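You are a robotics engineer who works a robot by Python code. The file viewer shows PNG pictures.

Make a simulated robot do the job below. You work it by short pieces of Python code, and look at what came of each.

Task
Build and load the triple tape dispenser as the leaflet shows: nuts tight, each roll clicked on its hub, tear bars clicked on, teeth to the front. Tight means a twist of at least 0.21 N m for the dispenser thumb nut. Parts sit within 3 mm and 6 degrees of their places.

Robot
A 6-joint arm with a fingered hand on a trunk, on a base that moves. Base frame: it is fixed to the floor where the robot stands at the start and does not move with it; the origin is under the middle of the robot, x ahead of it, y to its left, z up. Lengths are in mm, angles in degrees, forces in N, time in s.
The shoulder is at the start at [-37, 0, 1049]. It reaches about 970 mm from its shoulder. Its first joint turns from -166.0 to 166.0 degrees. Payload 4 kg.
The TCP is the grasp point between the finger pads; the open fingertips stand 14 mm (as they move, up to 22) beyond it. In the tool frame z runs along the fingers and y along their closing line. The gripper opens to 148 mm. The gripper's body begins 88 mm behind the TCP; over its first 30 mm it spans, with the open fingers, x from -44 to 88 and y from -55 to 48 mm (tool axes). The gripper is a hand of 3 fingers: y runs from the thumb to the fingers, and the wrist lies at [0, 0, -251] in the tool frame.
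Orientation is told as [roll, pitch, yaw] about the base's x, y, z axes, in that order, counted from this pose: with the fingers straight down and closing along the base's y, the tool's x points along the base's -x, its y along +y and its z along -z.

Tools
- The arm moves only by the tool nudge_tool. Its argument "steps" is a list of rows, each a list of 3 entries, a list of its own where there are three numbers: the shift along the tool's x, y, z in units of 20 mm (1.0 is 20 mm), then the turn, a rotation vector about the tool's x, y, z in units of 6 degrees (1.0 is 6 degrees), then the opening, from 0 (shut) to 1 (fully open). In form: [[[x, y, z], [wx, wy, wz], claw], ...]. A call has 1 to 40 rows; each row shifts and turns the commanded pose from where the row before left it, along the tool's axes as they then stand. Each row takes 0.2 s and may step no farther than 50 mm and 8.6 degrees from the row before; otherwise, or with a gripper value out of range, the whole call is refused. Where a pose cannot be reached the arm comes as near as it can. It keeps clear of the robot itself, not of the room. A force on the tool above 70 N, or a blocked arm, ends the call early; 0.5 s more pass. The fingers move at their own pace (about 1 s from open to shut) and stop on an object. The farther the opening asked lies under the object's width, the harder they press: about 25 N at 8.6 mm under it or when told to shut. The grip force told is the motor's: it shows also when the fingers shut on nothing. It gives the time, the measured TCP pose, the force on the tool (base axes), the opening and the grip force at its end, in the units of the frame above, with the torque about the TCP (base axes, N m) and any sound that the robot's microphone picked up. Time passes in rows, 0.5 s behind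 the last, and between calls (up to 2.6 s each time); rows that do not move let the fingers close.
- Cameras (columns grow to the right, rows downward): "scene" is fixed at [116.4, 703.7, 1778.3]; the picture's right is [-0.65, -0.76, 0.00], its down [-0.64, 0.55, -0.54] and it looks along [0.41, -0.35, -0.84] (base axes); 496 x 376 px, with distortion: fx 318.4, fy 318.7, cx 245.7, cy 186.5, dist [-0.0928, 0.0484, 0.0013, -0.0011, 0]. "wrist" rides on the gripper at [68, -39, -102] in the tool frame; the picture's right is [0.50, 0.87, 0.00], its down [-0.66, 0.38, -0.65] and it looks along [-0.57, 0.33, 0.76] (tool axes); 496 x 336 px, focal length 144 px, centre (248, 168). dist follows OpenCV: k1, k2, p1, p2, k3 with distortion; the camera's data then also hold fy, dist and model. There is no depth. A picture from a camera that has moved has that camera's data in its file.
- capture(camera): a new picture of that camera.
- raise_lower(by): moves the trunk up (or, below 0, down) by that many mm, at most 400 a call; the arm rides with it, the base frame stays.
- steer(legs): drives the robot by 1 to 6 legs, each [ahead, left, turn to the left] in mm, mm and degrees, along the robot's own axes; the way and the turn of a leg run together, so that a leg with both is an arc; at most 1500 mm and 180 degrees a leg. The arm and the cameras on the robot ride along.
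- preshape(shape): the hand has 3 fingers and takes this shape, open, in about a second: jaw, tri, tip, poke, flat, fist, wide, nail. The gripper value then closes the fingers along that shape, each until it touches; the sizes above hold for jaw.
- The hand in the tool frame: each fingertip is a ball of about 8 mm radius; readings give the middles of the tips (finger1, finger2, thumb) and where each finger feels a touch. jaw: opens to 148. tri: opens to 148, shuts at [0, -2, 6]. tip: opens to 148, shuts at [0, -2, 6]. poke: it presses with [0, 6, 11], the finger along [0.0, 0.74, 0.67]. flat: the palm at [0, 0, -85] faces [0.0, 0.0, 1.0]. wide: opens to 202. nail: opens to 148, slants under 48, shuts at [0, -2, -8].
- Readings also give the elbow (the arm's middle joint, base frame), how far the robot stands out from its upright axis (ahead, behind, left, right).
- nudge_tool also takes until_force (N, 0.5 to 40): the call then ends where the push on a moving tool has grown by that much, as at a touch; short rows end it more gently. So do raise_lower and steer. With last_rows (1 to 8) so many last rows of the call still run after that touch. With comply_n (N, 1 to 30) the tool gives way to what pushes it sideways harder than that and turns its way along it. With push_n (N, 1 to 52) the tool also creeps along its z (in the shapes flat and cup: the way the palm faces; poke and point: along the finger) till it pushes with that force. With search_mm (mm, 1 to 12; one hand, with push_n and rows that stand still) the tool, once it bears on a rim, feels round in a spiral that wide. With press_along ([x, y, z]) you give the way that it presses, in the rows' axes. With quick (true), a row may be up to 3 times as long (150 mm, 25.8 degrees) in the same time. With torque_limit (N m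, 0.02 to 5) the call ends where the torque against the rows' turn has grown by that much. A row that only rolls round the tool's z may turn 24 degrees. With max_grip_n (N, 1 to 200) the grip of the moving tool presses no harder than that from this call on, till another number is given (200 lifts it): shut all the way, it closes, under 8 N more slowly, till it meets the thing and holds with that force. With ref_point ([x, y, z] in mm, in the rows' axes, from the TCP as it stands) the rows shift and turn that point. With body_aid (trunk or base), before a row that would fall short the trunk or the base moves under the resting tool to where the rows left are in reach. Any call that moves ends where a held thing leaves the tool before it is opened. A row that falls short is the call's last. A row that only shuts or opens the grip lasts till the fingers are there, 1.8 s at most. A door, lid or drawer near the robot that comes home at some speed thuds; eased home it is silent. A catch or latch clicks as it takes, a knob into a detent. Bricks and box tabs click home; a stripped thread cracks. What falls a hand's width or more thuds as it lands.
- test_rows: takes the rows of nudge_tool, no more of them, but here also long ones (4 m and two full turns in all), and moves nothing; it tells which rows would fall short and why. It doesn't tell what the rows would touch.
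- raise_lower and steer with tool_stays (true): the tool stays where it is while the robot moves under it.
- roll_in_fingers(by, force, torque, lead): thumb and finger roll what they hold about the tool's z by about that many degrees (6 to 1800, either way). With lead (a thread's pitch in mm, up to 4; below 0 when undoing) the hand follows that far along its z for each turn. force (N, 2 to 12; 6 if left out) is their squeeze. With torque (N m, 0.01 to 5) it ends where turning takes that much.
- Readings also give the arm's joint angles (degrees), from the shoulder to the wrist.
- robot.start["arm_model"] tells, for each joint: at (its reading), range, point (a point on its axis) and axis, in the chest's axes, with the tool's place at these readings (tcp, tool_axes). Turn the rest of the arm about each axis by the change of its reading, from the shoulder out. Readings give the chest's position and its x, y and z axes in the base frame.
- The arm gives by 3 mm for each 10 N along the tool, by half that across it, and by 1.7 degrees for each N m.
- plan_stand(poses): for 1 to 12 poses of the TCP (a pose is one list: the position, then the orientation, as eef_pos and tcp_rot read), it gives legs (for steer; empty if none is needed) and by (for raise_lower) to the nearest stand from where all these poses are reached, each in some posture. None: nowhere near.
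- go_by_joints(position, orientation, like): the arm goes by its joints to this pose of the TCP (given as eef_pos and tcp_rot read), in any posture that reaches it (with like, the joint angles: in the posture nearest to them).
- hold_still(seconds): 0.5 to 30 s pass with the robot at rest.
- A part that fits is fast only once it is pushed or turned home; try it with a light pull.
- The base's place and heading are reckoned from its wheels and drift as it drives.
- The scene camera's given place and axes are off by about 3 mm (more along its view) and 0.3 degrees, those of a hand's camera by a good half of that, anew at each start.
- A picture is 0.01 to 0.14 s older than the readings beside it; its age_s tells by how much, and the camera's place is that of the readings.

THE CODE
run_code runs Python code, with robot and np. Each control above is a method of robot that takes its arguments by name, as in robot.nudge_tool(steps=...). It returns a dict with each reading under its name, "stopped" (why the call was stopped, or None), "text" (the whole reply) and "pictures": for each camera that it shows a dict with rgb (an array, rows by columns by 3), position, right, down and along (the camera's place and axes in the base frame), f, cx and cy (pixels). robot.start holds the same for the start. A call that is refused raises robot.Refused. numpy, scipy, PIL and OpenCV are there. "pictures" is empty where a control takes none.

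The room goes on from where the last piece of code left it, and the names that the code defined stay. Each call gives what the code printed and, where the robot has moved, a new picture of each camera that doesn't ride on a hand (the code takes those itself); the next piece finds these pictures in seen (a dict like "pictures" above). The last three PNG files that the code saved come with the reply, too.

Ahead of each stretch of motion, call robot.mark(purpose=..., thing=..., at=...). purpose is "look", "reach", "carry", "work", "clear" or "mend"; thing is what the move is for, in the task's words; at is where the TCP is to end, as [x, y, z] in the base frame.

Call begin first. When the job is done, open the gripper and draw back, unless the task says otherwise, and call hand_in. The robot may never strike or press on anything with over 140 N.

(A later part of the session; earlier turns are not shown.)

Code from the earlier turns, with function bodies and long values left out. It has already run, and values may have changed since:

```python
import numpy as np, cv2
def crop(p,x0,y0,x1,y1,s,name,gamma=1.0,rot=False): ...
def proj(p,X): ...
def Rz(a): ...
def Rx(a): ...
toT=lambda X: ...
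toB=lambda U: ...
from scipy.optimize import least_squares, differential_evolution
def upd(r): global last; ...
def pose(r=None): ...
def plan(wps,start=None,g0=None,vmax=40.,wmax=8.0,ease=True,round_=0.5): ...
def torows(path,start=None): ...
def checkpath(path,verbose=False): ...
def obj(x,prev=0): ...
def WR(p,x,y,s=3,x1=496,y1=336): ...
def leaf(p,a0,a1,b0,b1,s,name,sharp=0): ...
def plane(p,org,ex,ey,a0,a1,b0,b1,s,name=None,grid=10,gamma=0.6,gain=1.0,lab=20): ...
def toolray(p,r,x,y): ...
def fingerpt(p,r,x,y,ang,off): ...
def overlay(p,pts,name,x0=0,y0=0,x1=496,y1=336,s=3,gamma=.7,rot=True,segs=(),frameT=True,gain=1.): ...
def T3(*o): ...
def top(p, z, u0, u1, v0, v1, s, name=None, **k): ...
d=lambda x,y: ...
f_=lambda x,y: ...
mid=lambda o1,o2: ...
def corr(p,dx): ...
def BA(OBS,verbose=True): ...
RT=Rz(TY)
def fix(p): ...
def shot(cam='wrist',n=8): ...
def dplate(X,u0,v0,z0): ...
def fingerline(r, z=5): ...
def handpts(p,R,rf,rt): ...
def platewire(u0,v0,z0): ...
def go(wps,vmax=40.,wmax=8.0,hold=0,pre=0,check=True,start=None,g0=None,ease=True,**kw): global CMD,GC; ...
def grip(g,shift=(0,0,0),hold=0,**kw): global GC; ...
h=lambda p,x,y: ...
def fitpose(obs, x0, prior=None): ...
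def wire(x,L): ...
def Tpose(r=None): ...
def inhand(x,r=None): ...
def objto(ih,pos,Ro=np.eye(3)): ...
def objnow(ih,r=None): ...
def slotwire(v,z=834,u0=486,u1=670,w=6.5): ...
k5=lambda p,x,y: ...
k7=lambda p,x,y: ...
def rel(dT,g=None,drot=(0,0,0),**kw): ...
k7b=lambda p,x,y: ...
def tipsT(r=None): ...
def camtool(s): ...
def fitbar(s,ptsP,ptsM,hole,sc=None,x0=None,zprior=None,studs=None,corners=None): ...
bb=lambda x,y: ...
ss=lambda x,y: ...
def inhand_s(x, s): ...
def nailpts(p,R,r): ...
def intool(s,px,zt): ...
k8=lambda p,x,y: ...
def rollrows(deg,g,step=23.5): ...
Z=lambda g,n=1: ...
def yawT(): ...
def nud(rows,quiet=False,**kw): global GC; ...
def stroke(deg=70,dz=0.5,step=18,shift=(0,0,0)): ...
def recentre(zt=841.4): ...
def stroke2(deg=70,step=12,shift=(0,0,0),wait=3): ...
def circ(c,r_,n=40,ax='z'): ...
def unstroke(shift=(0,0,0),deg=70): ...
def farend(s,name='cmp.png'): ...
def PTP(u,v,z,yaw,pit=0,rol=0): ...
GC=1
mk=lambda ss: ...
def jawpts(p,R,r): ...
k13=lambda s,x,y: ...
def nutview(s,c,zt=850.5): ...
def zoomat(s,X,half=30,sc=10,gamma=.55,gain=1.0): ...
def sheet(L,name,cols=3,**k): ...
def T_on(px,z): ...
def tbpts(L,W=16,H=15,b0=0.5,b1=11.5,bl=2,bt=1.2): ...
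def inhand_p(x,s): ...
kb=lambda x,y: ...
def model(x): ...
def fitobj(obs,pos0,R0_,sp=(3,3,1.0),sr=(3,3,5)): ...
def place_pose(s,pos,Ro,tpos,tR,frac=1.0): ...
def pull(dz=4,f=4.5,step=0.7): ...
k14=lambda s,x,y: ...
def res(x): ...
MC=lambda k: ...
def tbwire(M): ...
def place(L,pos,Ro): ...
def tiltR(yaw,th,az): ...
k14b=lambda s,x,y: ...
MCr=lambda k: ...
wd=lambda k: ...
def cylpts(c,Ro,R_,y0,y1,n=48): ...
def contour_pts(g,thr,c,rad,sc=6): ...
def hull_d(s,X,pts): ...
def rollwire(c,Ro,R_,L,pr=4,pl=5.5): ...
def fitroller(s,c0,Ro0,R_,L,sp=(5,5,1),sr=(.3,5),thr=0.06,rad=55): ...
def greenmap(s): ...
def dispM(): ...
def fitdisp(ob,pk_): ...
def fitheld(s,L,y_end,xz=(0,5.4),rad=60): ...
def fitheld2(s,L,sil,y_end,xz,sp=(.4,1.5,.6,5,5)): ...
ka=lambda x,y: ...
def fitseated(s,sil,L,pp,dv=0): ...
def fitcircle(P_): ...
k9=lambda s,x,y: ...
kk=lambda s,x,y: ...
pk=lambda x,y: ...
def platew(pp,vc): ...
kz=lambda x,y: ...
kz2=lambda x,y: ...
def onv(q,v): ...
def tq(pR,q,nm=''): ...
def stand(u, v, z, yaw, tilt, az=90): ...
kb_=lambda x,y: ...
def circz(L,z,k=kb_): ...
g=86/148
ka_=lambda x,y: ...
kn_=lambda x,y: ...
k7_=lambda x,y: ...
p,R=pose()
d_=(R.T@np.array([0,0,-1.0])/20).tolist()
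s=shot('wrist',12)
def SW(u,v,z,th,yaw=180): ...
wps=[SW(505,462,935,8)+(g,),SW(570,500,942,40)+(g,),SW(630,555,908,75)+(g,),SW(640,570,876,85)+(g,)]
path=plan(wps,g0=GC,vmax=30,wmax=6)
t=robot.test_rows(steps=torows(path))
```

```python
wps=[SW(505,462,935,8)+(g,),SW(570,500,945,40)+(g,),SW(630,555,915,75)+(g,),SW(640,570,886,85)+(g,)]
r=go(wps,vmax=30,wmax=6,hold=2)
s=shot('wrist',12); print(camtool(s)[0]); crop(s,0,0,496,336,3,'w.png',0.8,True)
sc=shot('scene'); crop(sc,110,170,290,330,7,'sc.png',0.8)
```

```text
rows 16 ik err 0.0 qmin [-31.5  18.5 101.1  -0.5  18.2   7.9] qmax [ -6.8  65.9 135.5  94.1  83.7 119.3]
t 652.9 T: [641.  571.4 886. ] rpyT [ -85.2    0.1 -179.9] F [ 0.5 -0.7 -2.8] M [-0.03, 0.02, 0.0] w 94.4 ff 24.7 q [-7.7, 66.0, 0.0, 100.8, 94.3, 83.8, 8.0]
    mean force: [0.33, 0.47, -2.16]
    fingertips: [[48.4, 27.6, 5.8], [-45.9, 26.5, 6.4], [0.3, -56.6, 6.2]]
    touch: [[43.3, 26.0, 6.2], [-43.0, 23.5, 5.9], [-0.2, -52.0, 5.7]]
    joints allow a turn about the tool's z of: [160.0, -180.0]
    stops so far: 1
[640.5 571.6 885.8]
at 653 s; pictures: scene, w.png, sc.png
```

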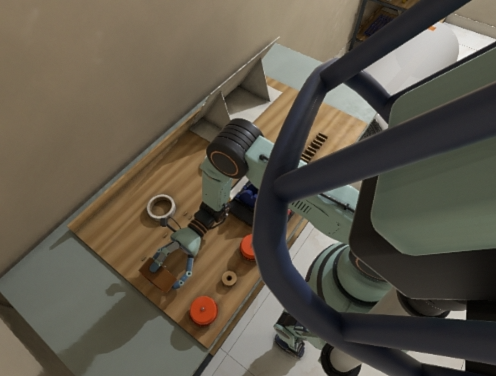

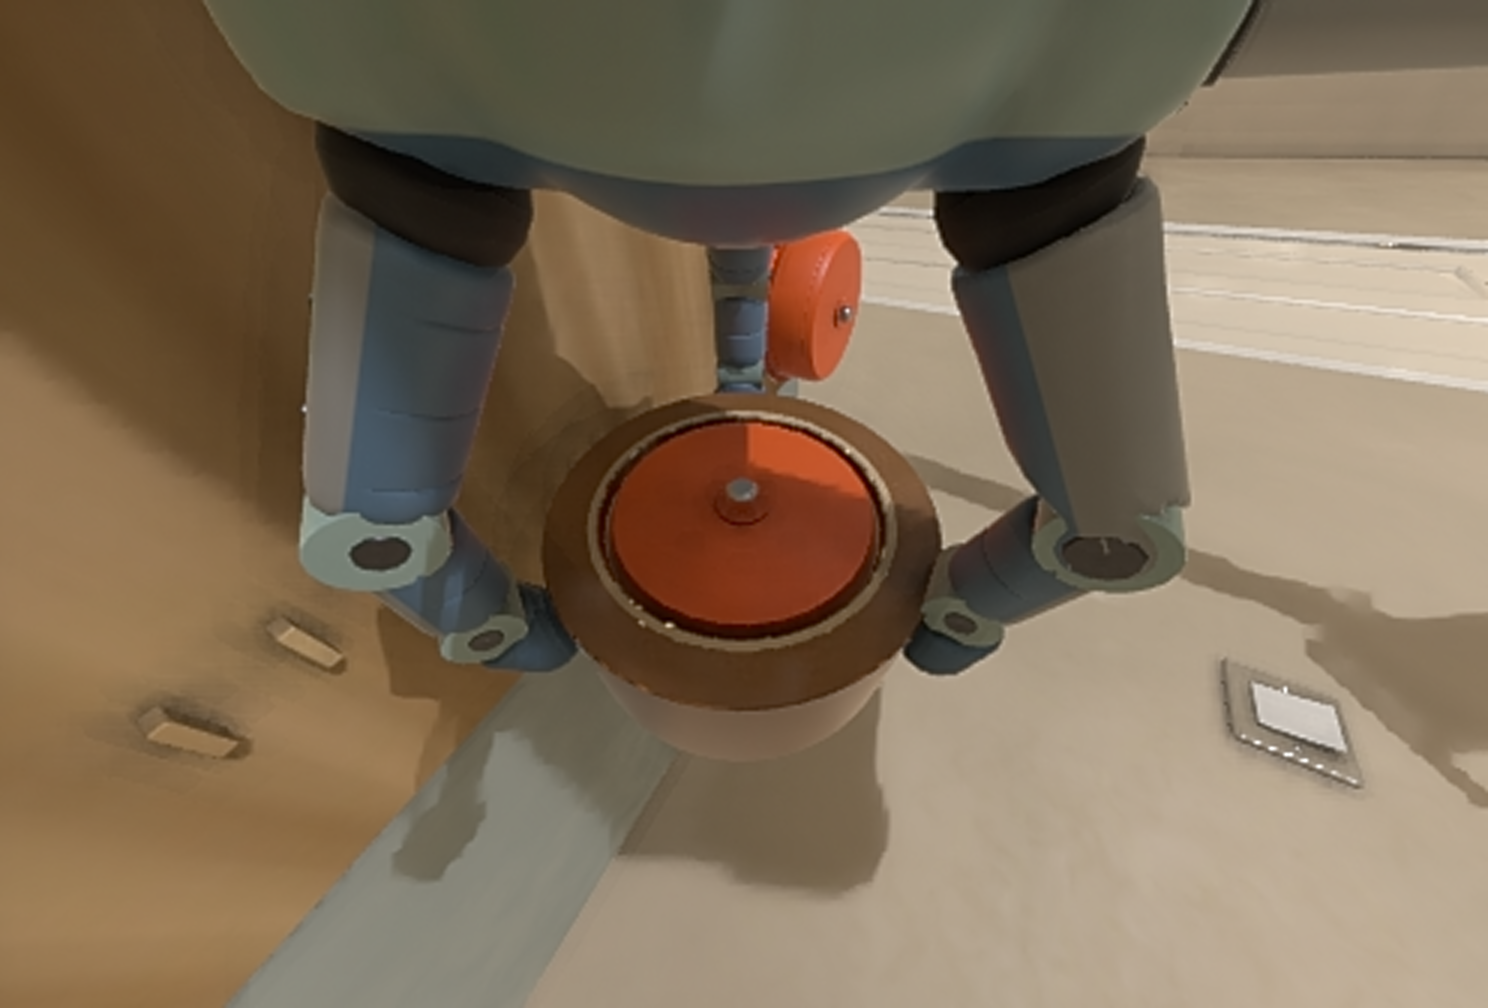

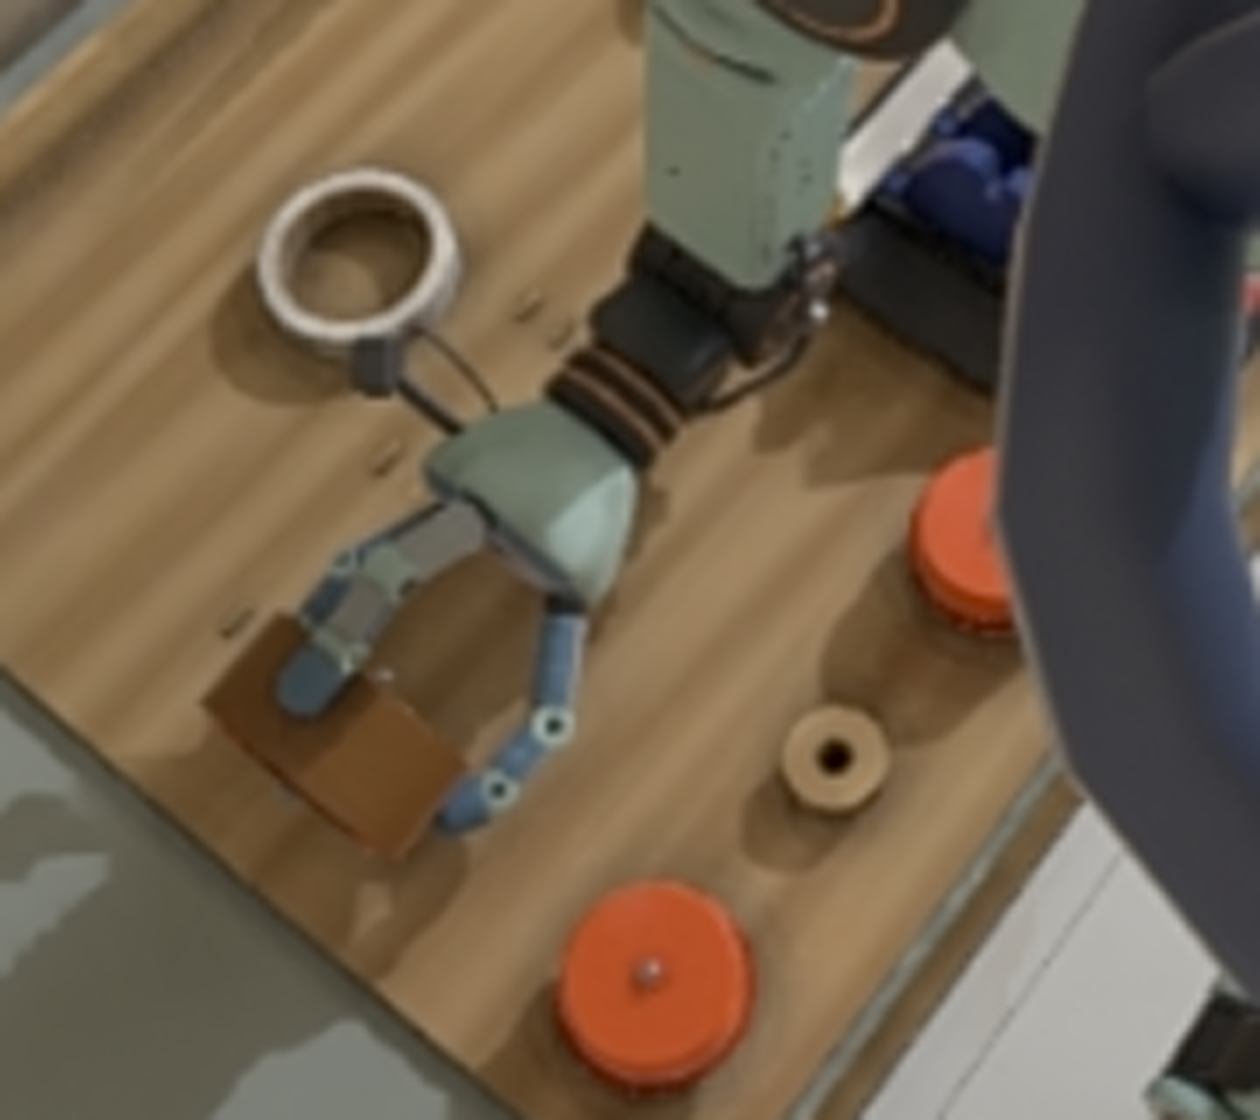

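```python
r=go([rel([0,0,-30],g)],vmax=5,until_force=3.5)
s=shot('wrist',12); print(camtool(s)[0]); crop(s,0,0,496,336,3,'w.png',0.8,True)
```

```text
rows 7 ik err 0.0 qmin [-7.7 66.5 97.2 94.2 83.9  7. ] qmax [ -7.7  70.5 100.4  94.3  83.9   7.9]
t 654.9 T: [639.2 570.9 861. ] rpyT [ -85.2    0.1 -179.9] F [-0.9 -0.6 -0.9] M [0.0, 0.02, 0.02] w 94.2 ff 23.9 q [-7.6, 69.6, 0.0, 98.1, 94.3, 83.9, 7.0]
    fingertips: [[48.4, 26.9, 6.2], [-45.8, 26.4, 5.7], [0.4, -57.5, 6.0]]
    touch: [[42.9, 24.5, 5.5], [-43.6, 22.9, 6.1], [0.1, -53.5, 6.6]]
    joints allow a turn about the tool's z of: [160.0, -180.0]
    stops so far: 1
    stopped in row 7: the force on the tool changed by as much as was asked; the commanded pose now lies on the row's line, as far along as the tool got
[639.8 570.1 861.6]
at 655 s; pictures: scene, w.png
```

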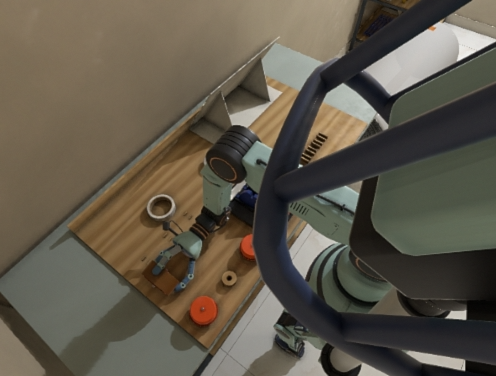

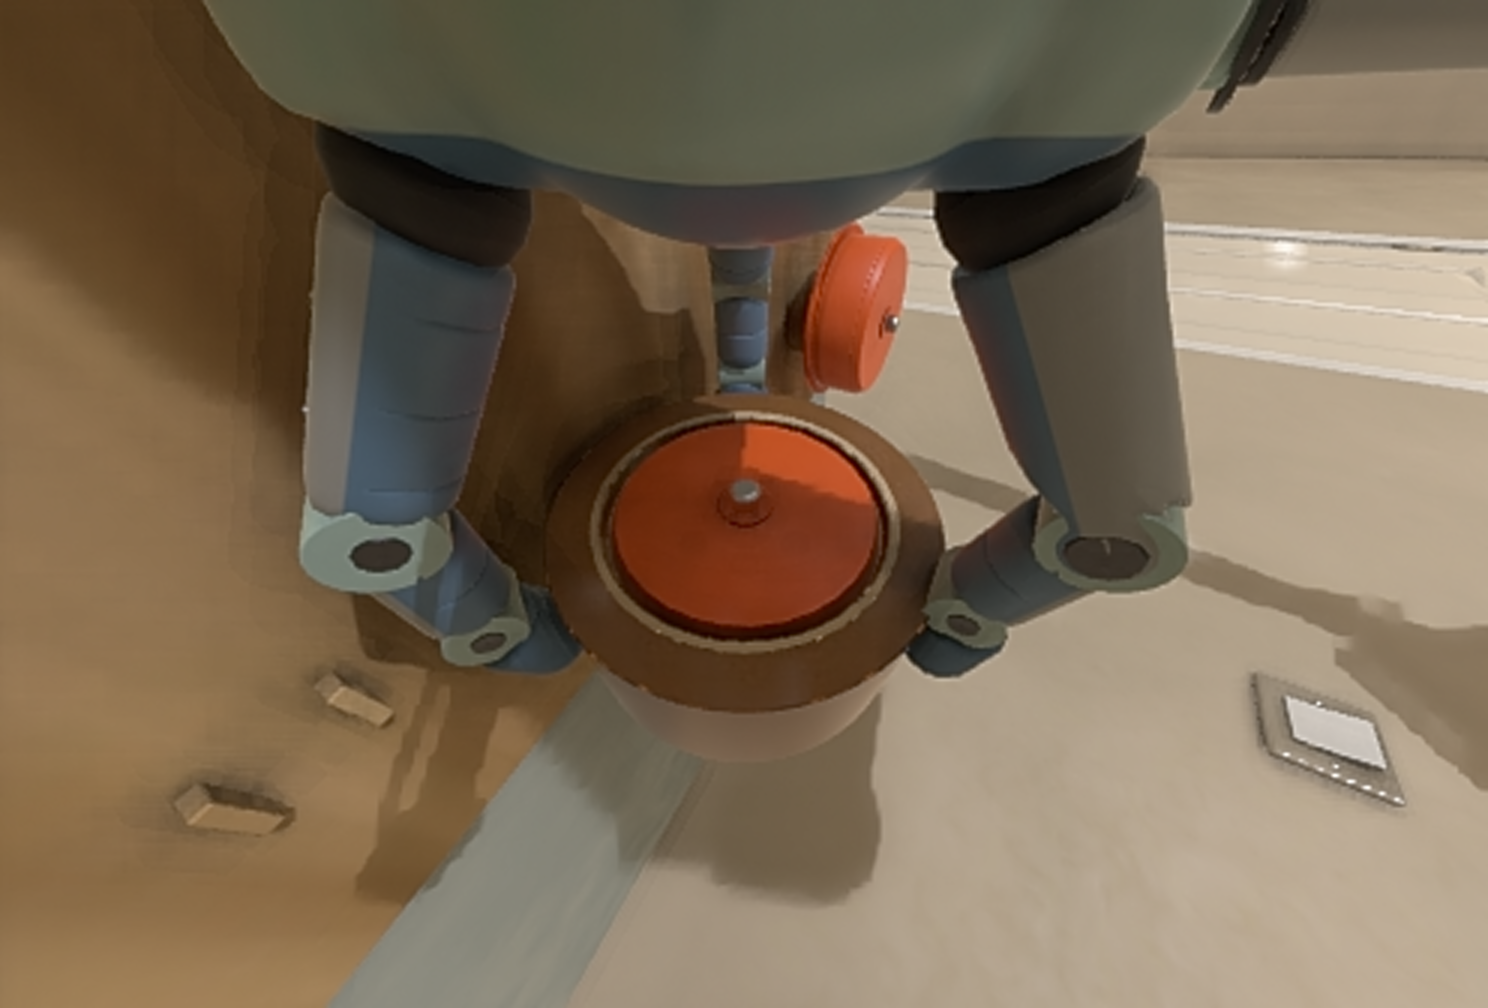

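```python
robot.mark(purpose="clear",thing="brown roll on its hub",at=toB([640,570,862]).tolist())
r=nud([[[0,0,0],[0,0,0],w/148] for w in (94,99,104,109,114,114)])
s=shot('wrist',12); print(camtool(s)[0]); crop(s,160,70,340,230,7,'w.png',0.8,True)
```

```text
t 656.9 T: [639.2 571.  861.3] rpyT [ -85.2    0.1 -179.9] F [ 0.2 -0.6 -0.4] M [0.02, 0.01, -0.02] w 113.4 ff 0.1 q [-7.6, 69.6, 0.0, 98.2, 94.3, 83.8, 7.0]
    mean force: [0.23, -0.23, -0.45]
    fingertips: [[56.8, 33.2, 6.4], [-56.3, 32.3, 6.4], [-0.1, -64.5, 5.9]]
    joints allow a turn about the tool's z of: [160.0, -180.0]
    stops so far: 1
[639.7 570.2 861.9]
at 657 s; pictures: scene, w.png
```

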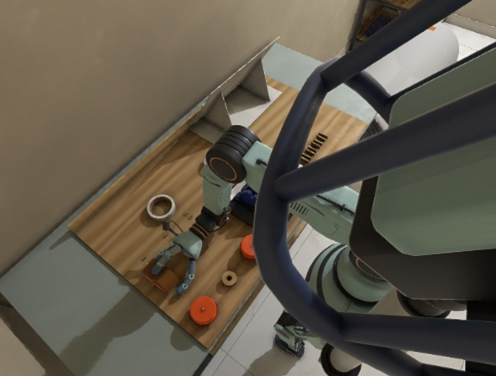

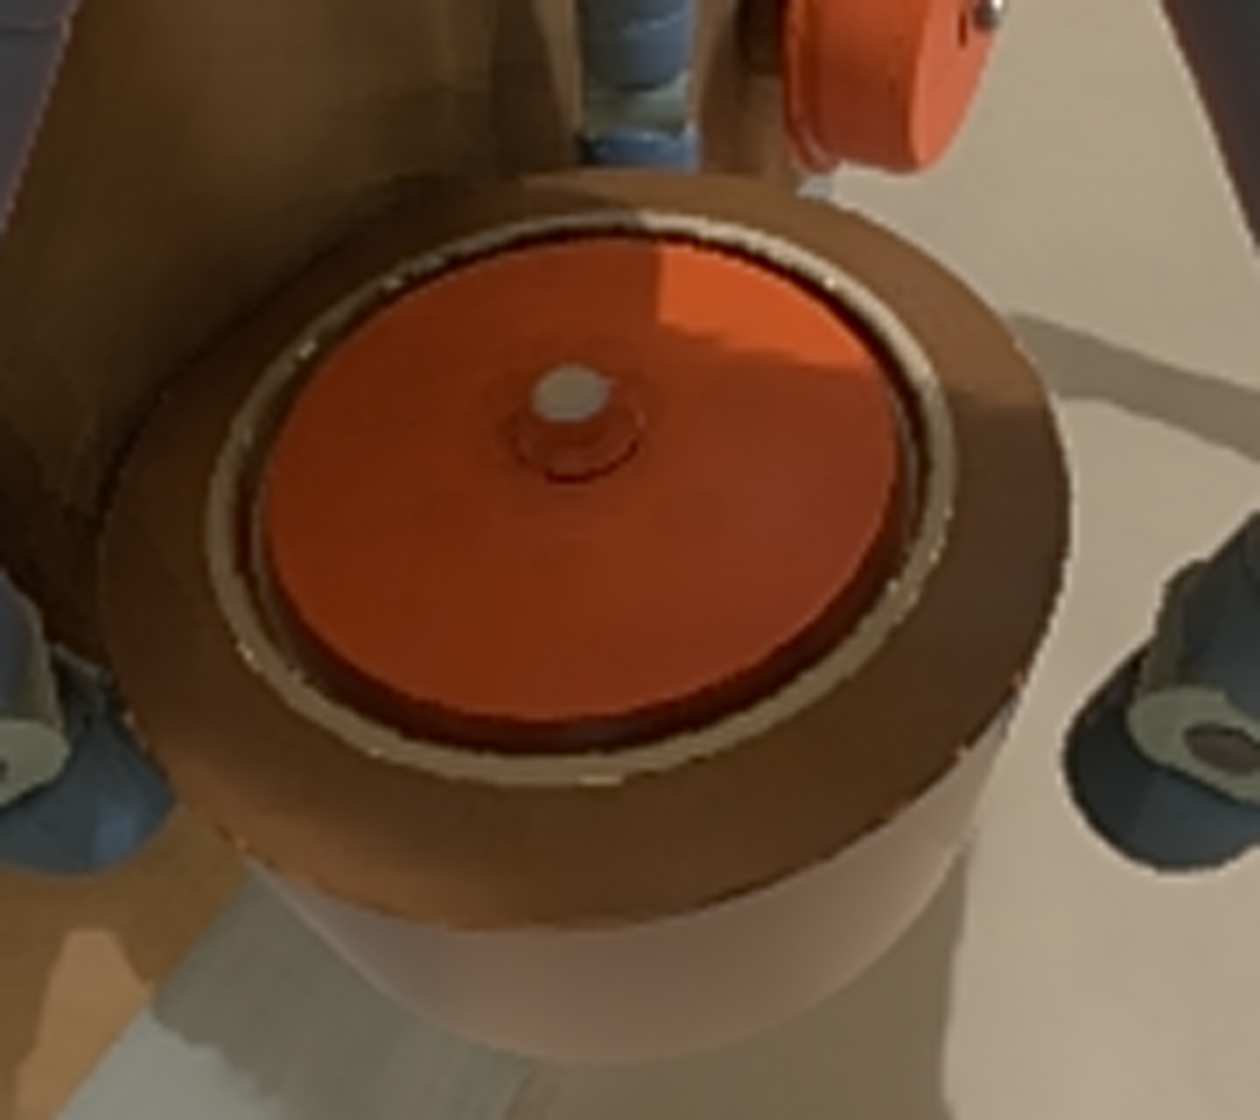

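```python
def wheelR(a,b): return Rz(a)@Rx(b)      # axis = +y (open face -> flange)
def fitwheel(obs,c0,a0=0,b0=0,sp=(5,5,5),sr=(5,5),free=()):
    """obs: list of (R,yoff,[picks]); c0: centre of the open face; picks=(s,x,y)"""
    tt=np.linspace(0,2*np.pi,721)
    def f(x):
        Rw=wheelR(a0+x[3],b0+x[4]); out=[]
        for j,(R_,y_,L) in enumerate(obs):
            if j in free: R_=R_+x[5+free.index(j)]
            C=np.array(c0)+x[:3]+np.stack([R_*np.cos(tt),y_+0*tt,R_*np.sin(tt)],1)@Rw.T
            for s_ in {id(q[0]):q[0] for q in L}.values():
                uv=proj(s_,toB(C))
                for q in L:
                    if q[0] is not s_: continue
                    P_=np.array(q[1:]); i=min(np.argmin(((uv-P_)**2).sum(1)),719); t_=uv[i+1]-uv[i]; t_/=np.linalg.norm(t_)
                    out.append(t_[0]*(P_-uv[i])[1]-t_[1]*(P_-uv[i])[0])
        return np.r_[out,x[:5]*.3/np.r_[sp,sr],x[5:]*.1]
    n=5+len(free)
    o=least_squares(f,np.zeros(n),jac=lambda x:np.stack([(f(x+e*.05)-f(x-e*.05))/.1 for e in np.eye(n)],1))
    sd=np.sqrt(np.diag(np.linalg.inv(o.jac.T@o.jac)))*.3
    c=np.array(c0)+o.x[:3]; print('face',c.round(1),'yaw',round(a0+o.x[3],1),'slope',round(b0+o.x[4],1),'dR',o.x[5:].round(1),'sd',sd.round(1),'rms',np.sqrt(np.mean(o.fun**2)).round(2))
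    return c,wheelR(a0+o.x[3],b0+o.x[4])
def wheelwire(c,Rw,R_,W):
    return [circ([0,y,0],r_,60,'v')@Rw.T+c for r_,y in ((R_,0),(R_,W),(35,0),(42,W),(42,W+2),(4,-7),(4,W+9))]
s=shot('wrist',12); BW1=s; k7_=lambda x,y:WR(s,x,y,7,340,230)
outer=[k7_(*q) for q in [(640,168),(800,190),(950,275),(1045,390),(1072,520),(1020,685),(880,830),(700,910),(520,930),(330,890),(180,795),(105,630),(110,500)]]
hubf=[k7_(*q) for q in [(610,236),(760,265),(865,350),(897,450),(850,580),(720,680),(540,720),(380,680),(285,590),(268,490),(320,370),(450,270)]]
back=[k7_(*q) for q in [(630,1062),(500,1035),(380,970),(780,1030),(890,940)]]
cw,Rw=fitwheel([(52,0,outer),(35,0,hubf),(52,48,back),(0.01,-7,[k7_(571,393)])],[640,557,861],free=(0,1,2))
overlay(s,[],'w.png',160,70,340,230,7,0.8,segs=wheelwire(cw,Rw,52,48))
```

```text
face [647.8 550.5 862.1] yaw 1.5 slope -0.2 dR [-1.9 -1.6 -2.3] sd [1.1 1.5 0.9 0.2 0.2 1.  0.6 1.1] rms 0.47
at 657 s; pictures: w.png
```

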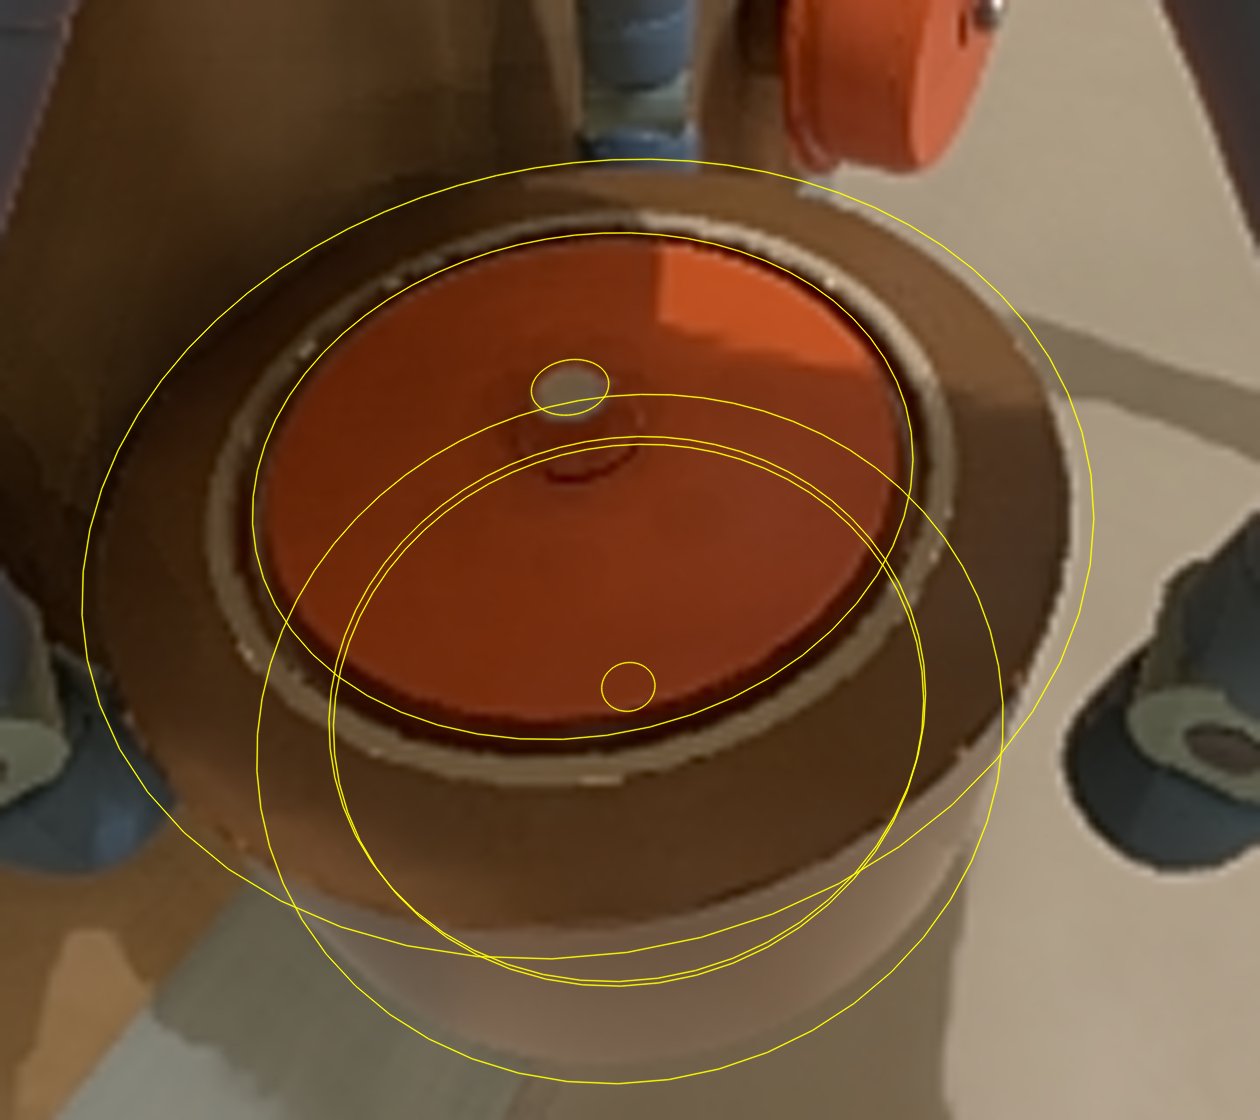

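```python
cw,Rw=fitwheel([(51.7,0,outer),(34.5,0,hubf),(51.7,48,back)],[640,557,861],free=(1,))
overlay(s,[],'w.png',160,70,340,230,7,0.8,segs=wheelwire(cw,Rw,51.7,48))
s2=shot('wrist',12); print(np.abs(s2['rgb'].astype(float)-s['rgb']).max(), tipsT())
```

```text
face [645.9 553.  860.5] yaw 1.6 slope -0.3 dR [-0.] sd [0.1 0.1 0.1 0.1 0.2 0.1] rms 0.48
2.833343505859375 [[696.1 574.7 827.8]
 [583.  574.5 828.5]
 [639.  582.2 925.1]]
at 657 s; pictures: w.png
```

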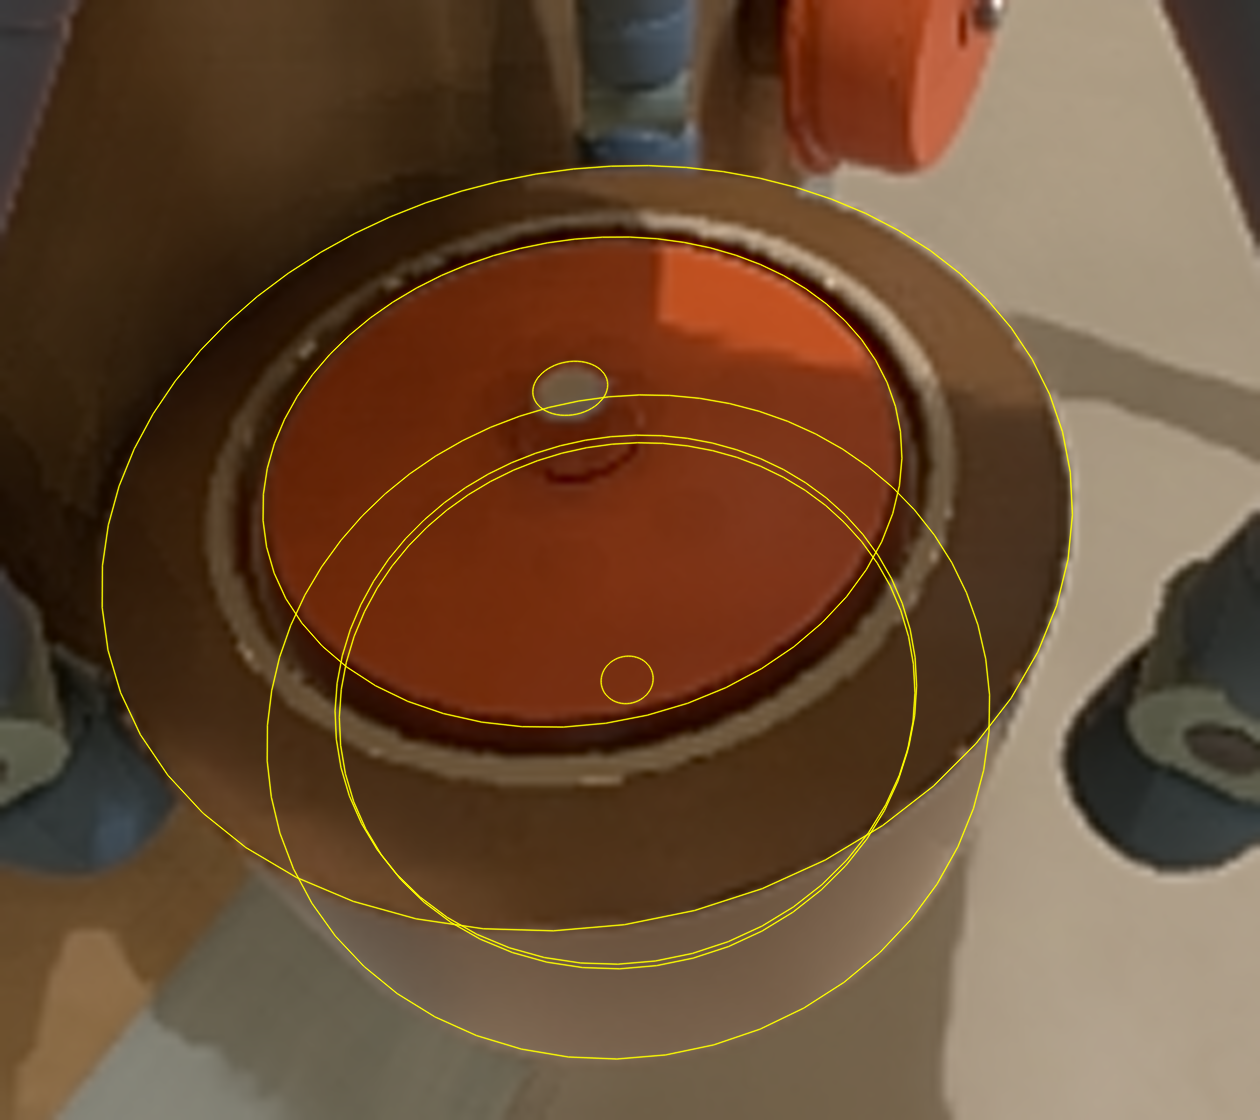

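```python
r=go([rel([3,0,0.5],126/148),rel([6,0,2],140/148)],vmax=3,hold=2,g0=114/148)
s2=shot('wrist',12); overlay(s2,[],'w.png',160,70,340,230,7,0.8,segs=wheelwire(cw,Rw,51.7,48)); print(tipsT())
```

```text
rows 4 ik err 0.0 qmin [-7.6 69.6 97.2 94.1 83.9  7.1] qmax [-7.6 69.7 98.  94.2 83.9  8. ]
t 658.3 T: [644.5 570.3 864.6] rpyT [ -85.2    0.1 -179.9] F [-0.4 -0.1 -0.1] M [-0.03, -0.0, 0.0] w 142.1 ff 0.0 q [-7.5, 69.5, 0.0, 97.3, 94.1, 83.8, 8.0]
    mean force: [0.12, 0.13, 0.23]
    fingertips: [[68.3, 38.5, 5.9], [-67.5, 38.6, 7.3], [0.1, -77.5, 5.6]]
    joints allow a turn about the tool's z of: [160.0, -180.0]
    stops so far: 1
[[712.9 573.  825.9]
 [577.1 574.2 825.4]
 [644.5 582.3 941.4]]
at 658 s; pictures: scene, w.png
```

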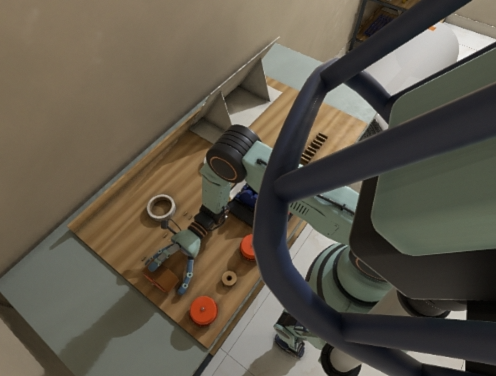

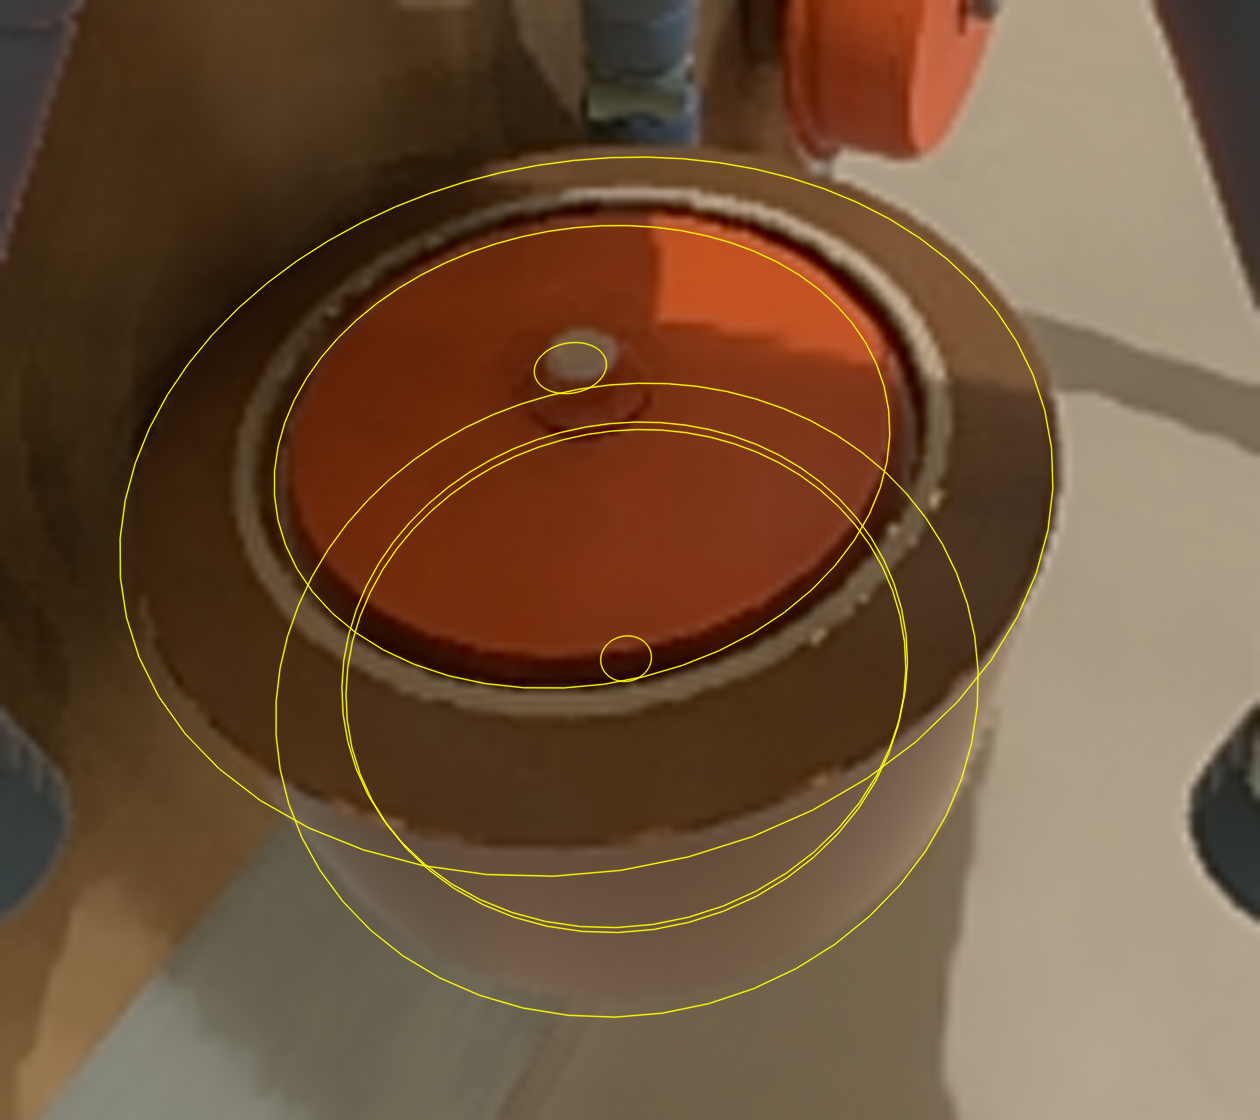

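```python
s3=shot('wrist',12); print(np.abs(s3['rgb'].astype(float)-s2['rgb']).max())
r=robot.hold_still(seconds=0.8); upd(r); print(r['time'])
s4=shot('wrist',12); print(np.abs(s4['rgb'].astype(float)-s3['rgb']).max())
overlay(s4,[],'w.png',160,70,340,230,7,0.8,segs=wheelwire(cw,Rw,51.7,48))
```

```text
2.5
659.1
60.74999237060547
at 659 s; pictures: scene, w.png
```

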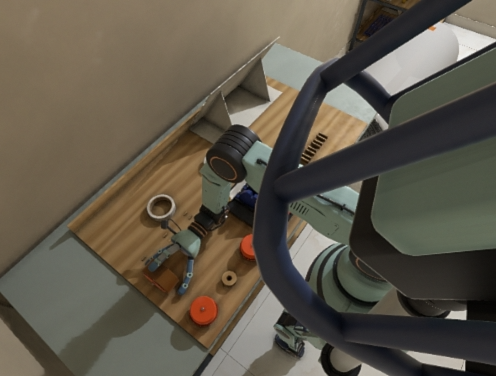

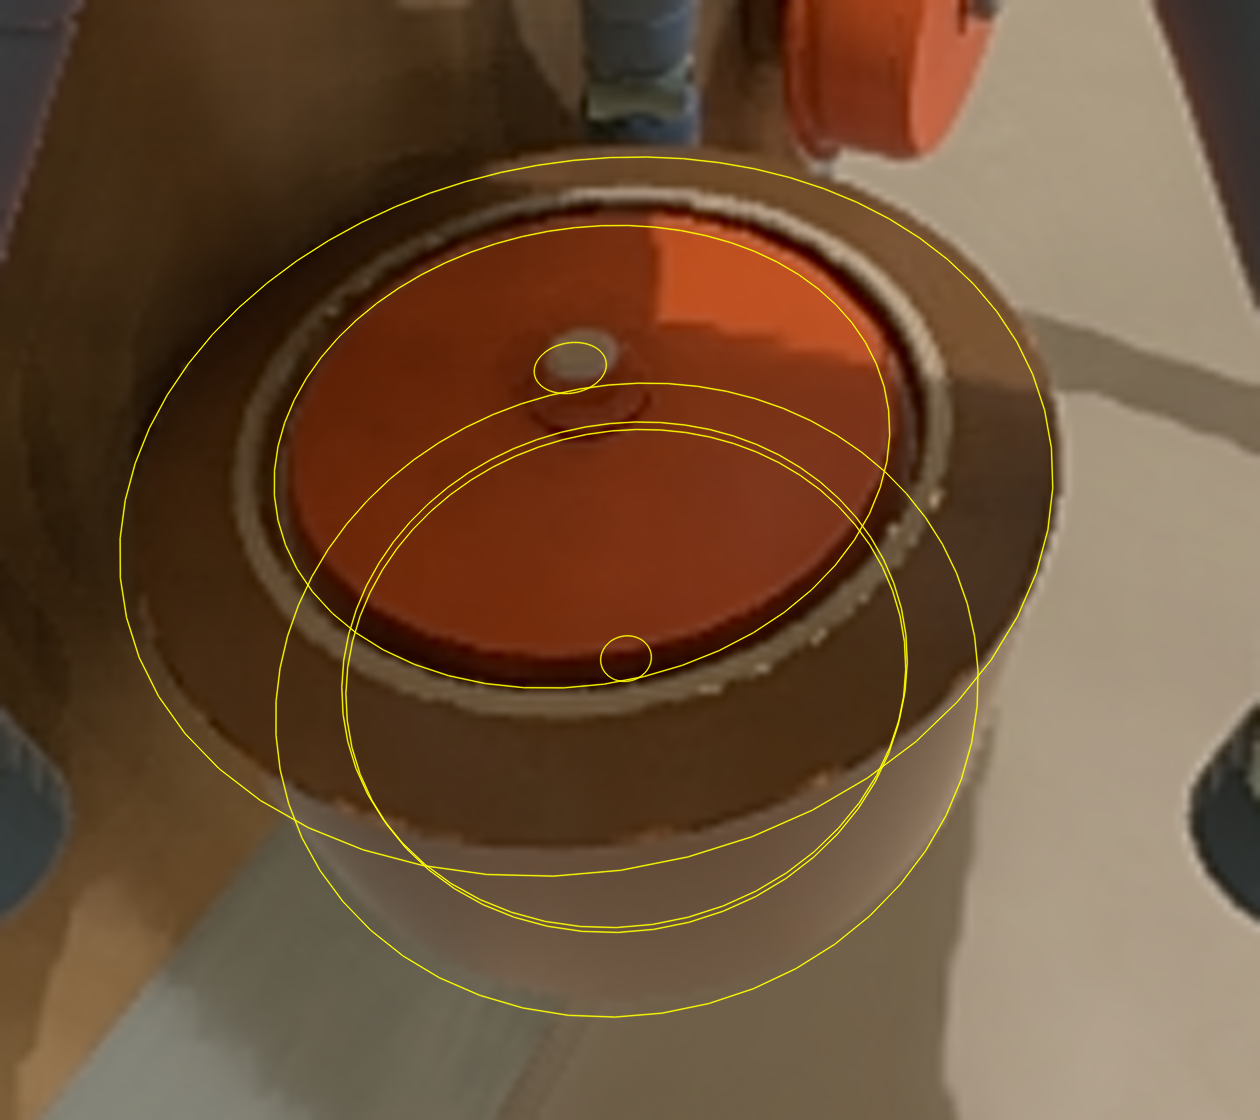

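```python
s=s4; k7_=lambda x,y:WR(s,x,y,7,340,230)
outer=[k7_(*q) for q in [(660,146),(820,168),(960,250),(1040,350),(1061,470),(1005,635),(860,765),(700,827),(540,848),(350,812),(200,715),(145,600)]]
hubf=[k7_(*q) for q in [(620,211),(770,240),(865,315),(896,410),(850,530),(720,622),(550,660),(400,622),(310,545),(291,460),(340,340),(470,245)]]
back=[k7_(*q) for q in [(630,1002),(500,978),(390,915),(780,968),(885,885)]]
cw,Rw=fitwheel([(51.7,0,outer),(34.5,0,hubf),(51.7,48,back)],[642,553,860.5],free=(1,))
def fingerpts(p,R,r):
    out=[]
    kn=52+(r-20)*0.36; dp=r+15.5-(max(r,20)-20)*0.27
    L=np.array([(r,6),(dp,-14),(kn,-46),(42,-85)])
    for ang in (30,150,270):
        e_=np.array([np.cos(np.radians(ang)),np.sin(np.radians(ang)),0])
        for i,rad in enumerate((9.5,10,12)):
            for t in np.linspace(0,1,6):
                q=L[i]*(1-t)+L[i+1]*t; out.append(np.r_[p+R@(e_*q[0]+[0,0,q[1]]),rad])
    return np.array(out)
def wheeldist(F,c,Rw,R_,W):
    L=(F[:,:3]-c)@Rw; rr=np.hypot(L[:,0],L[:,2]); y=L[:,1]
    def cyl(R_,y0,y1):
        a=rr-R_; b=np.maximum(y0-y,y-y1); return np.where((a>0)|(b>0),np.hypot(np.maximum(a,0),np.maximum(b,0)),np.maximum(a,b))
    return (np.minimum(np.minimum(cyl(R_,0,W),cyl(42,0,W+2.5)),cyl(4,-7,W+9))-F[:,3]).min()
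def clearpath(path,c,Rw,R_,W):
    for p,R,g_ in path:
        F=fingerpts(toT(p),RT.T@R,g_*74+8); print(toT(p).round(0),round(g_*148),'wheel',round(wheeldist(F,c,Rw,R_,W),1),'table',round((F[:,2]-F[:,3]).min()-809,1))
yw=np.degrees(np.arctan2(-Rw[0,1],Rw[1,1])); axw=Rw[:,1]
def SW2(P_,th,yw=0,yaw=180): return toB(P_),tiltR(yaw+yw,th,90+yw)
tg=cw+axw*12+[0,0,33]
wps=[SW2(cw+axw*16+[0,0,20],76,yw)+(1.0,),SW2(cw+axw*14+[0,0,38],45,yw)+(1.0,),SW2(tg+[0,0,9],15,yw)+(125/148,),SW2(tg,0,yw)+(96/148,)]
path=plan(wps,g0=GC,vmax=20,wmax=7); checkpath(path); clearpath(path,cw,Rw,51.7,48)
```

```text
face [643.7 552.  860.7] yaw 1.7 slope 0.2 dR [0.] sd [0.1 0.1 0.1 0.2 0.2 0.1] rms 0.32
rows 14 ik err 0.0 qmin [-34.8  37.8  96.6  -4.8  29.6   9.1] qmax [ -7.6  66.1 109.3  92.8  80.4 124.2]
[644. 569. 872.] 143 wheel 11.1 table 13.0
[643. 568. 882.] 148 wheel 11.1 table 21.9
[643. 567. 887.] 148 wheel 10.1 table 28.3
[643. 567. 892.] 148 wheel 9.9 table 34.2
[643. 567. 895.] 148 wheel 10.2 table 39.6
[643. 566. 898.] 148 wheel 11.5 table 44.4
[643. 566. 899.] 146 wheel 12.8 table 49.1
[643. 565. 901.] 141 wheel 13.4 table 54.3
[643. 565. 902.] 136 wheel 14.4 table 59.4
[643. 564. 902.] 131 wheel 15.3 table 64.3
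[643. 564. 903.] 126 wheel 15.9 table 68.7
[643. 564. 901.] 114 wheel 12.9 table 71.3
[643. 564. 896.] 102 wheel 8.7 table 70.3
[643. 564. 894.] 96 wheel 6.9 table 69.3
at 659 s; pictures: none, as the robot has not moved
```

```python
tg=cw+axw*12+[0,0,34.5]
robot.mark(purpose="reach",thing="brown roll on its hub",at=toB(tg).tolist())
wps=[SW2(cw+axw*16+[0,0,20],76,yw)+(1.0,),SW2(cw+axw*14+[0,0,38],45,yw)+(1.0,),SW2(tg+[0,0,9],15,yw)+(125/148,),SW2(tg,0,yw)+(96/148,)]
r=go(wps,vmax=20,wmax=6.5,hold=2)
s=shot('wrist',12); print(camtool(s)[0],tipsT()); overlay(s,[],'w.png',130,50,370,250,5,0.8,segs=wheelwire(cw,Rw,51.7,48))
```

```text
rows 15 ik err 0.0 qmin [-34.9  37.6  96.6  -4.8  29.5   9. ] qmax [ -7.6  66.3 109.4  92.9  80.7 124.2]
t 663.0 T: [644.9 564.8 894.1] rpyT [  -0.1    0.1 -178.4] F [ 0.3  0.4 -0.2] M [0.03, 0.0, 0.02] w 92.6 ff 0.0 q [-34.8, 41.4, 0.0, 96.3, -4.6, 38.0, 124.0]
    mean force: [0.43, 0.07, -0.07]
    fingertips: [[46.1, 25.6, 6.4], [-45.8, 25.8, 6.2], [0.6, -54.4, 6.2]]
    joints allow a turn about the tool's z of: [40.0, -290.0]
    stops so far: 1
[644.4 564.3 895.1] [[691.7 540.5 887.7]
 [599.9 537.8 887.8]
 [644.  619.2 888. ]]
at 663 s; pictures: scene, w.png
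```

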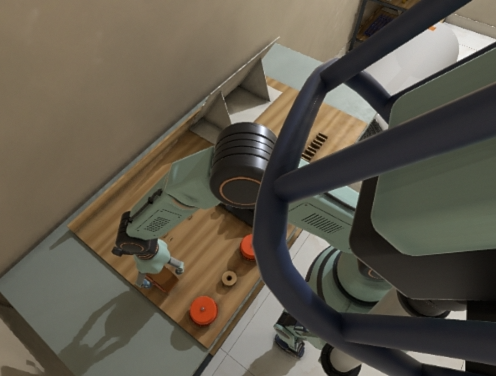

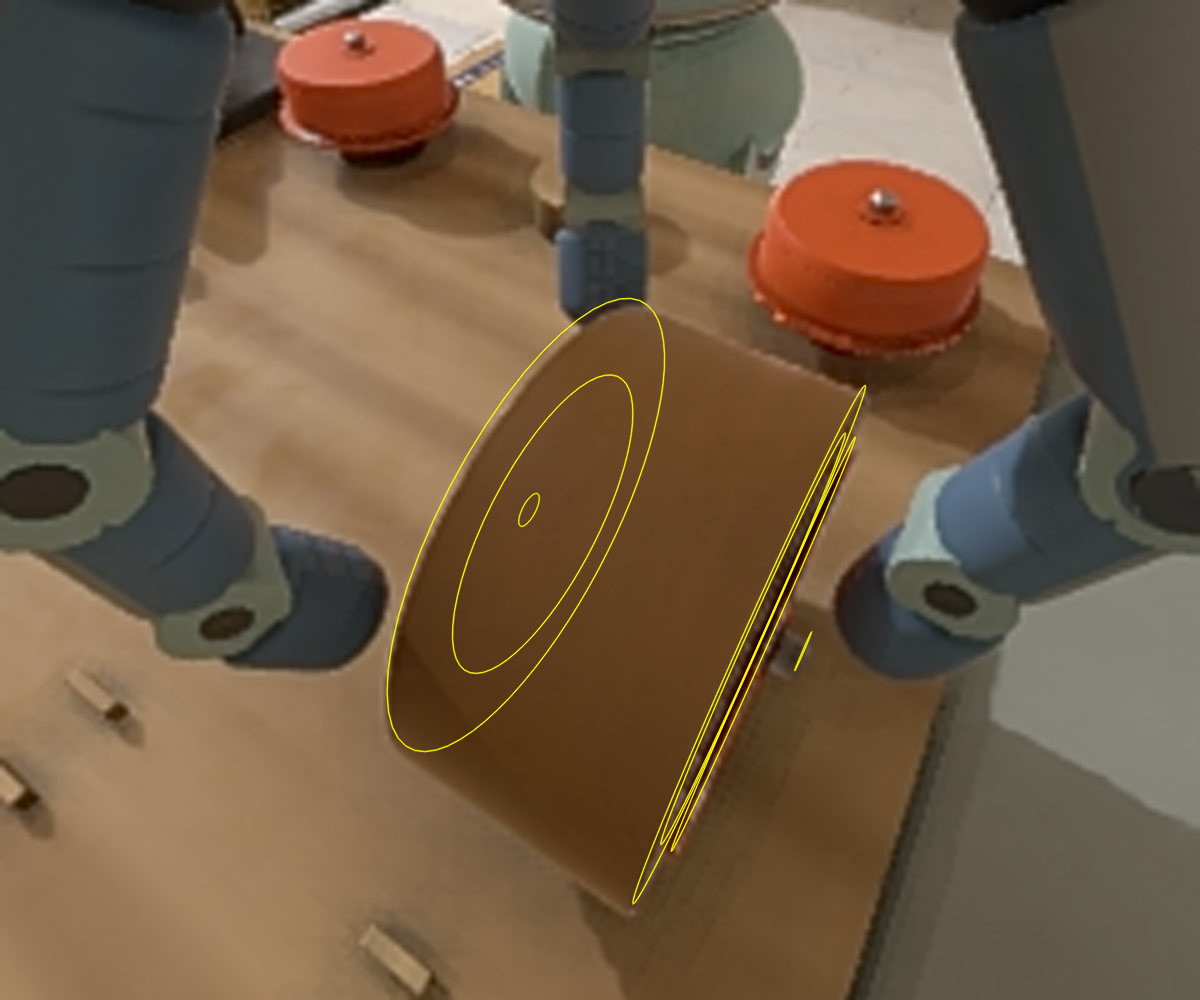

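```python
p,R=pose(); d_=(R.T@toB(axw*3.0+[0,0,0.5])/20)
g=54/148
rows=[[(d_*0.6).tolist(),[0,0,0],86/148],[(d_*0.4).tolist(),[0,0,0],79/148]]+[[[0,0,0],[0,0,0],w/148] for w in (73,67,61,54,54,54)]
r=nud(rows,max_grip_n=22)
s=shot('wrist',12); print(camtool(s)[0],tipsT()); overlay(s,[],'w.png',130,50,370,250,5,0.8,segs=wheelwire(cw,Rw,51.7,48))
```

```text
t 665.2 T: [644.  566.9 894.2] rpyT [  -0.1    0.1 -178.3] F [-0.9 -1.   1.8] M [-0.03, 0.04, -0.04] w 59.9 ff 17.7 q [-35.0, 41.5, 0.0, 96.0, -4.6, 38.2, 124.2]
    mean force: [-0.37, -0.56, 0.22]
    fingertips: [[20.6, 16.4, 2.9], [-24.8, 19.5, 4.5], [-0.3, -42.3, 5.9]]
    touch: [[21.2, 10.6, 7.4], [-25.9, 14.7, 3.2], [0.1, -37.1, 5.2]]
    joints allow a turn about the tool's z of: [40.0, -290.0]
    stops so far: 1
[644.1 566.5 895.7] [[665.1 551.1 891.3]
 [619.8 546.7 889.6]
 [642.5 609.2 888.4]]
at 665 s; pictures: scene, w.png
```

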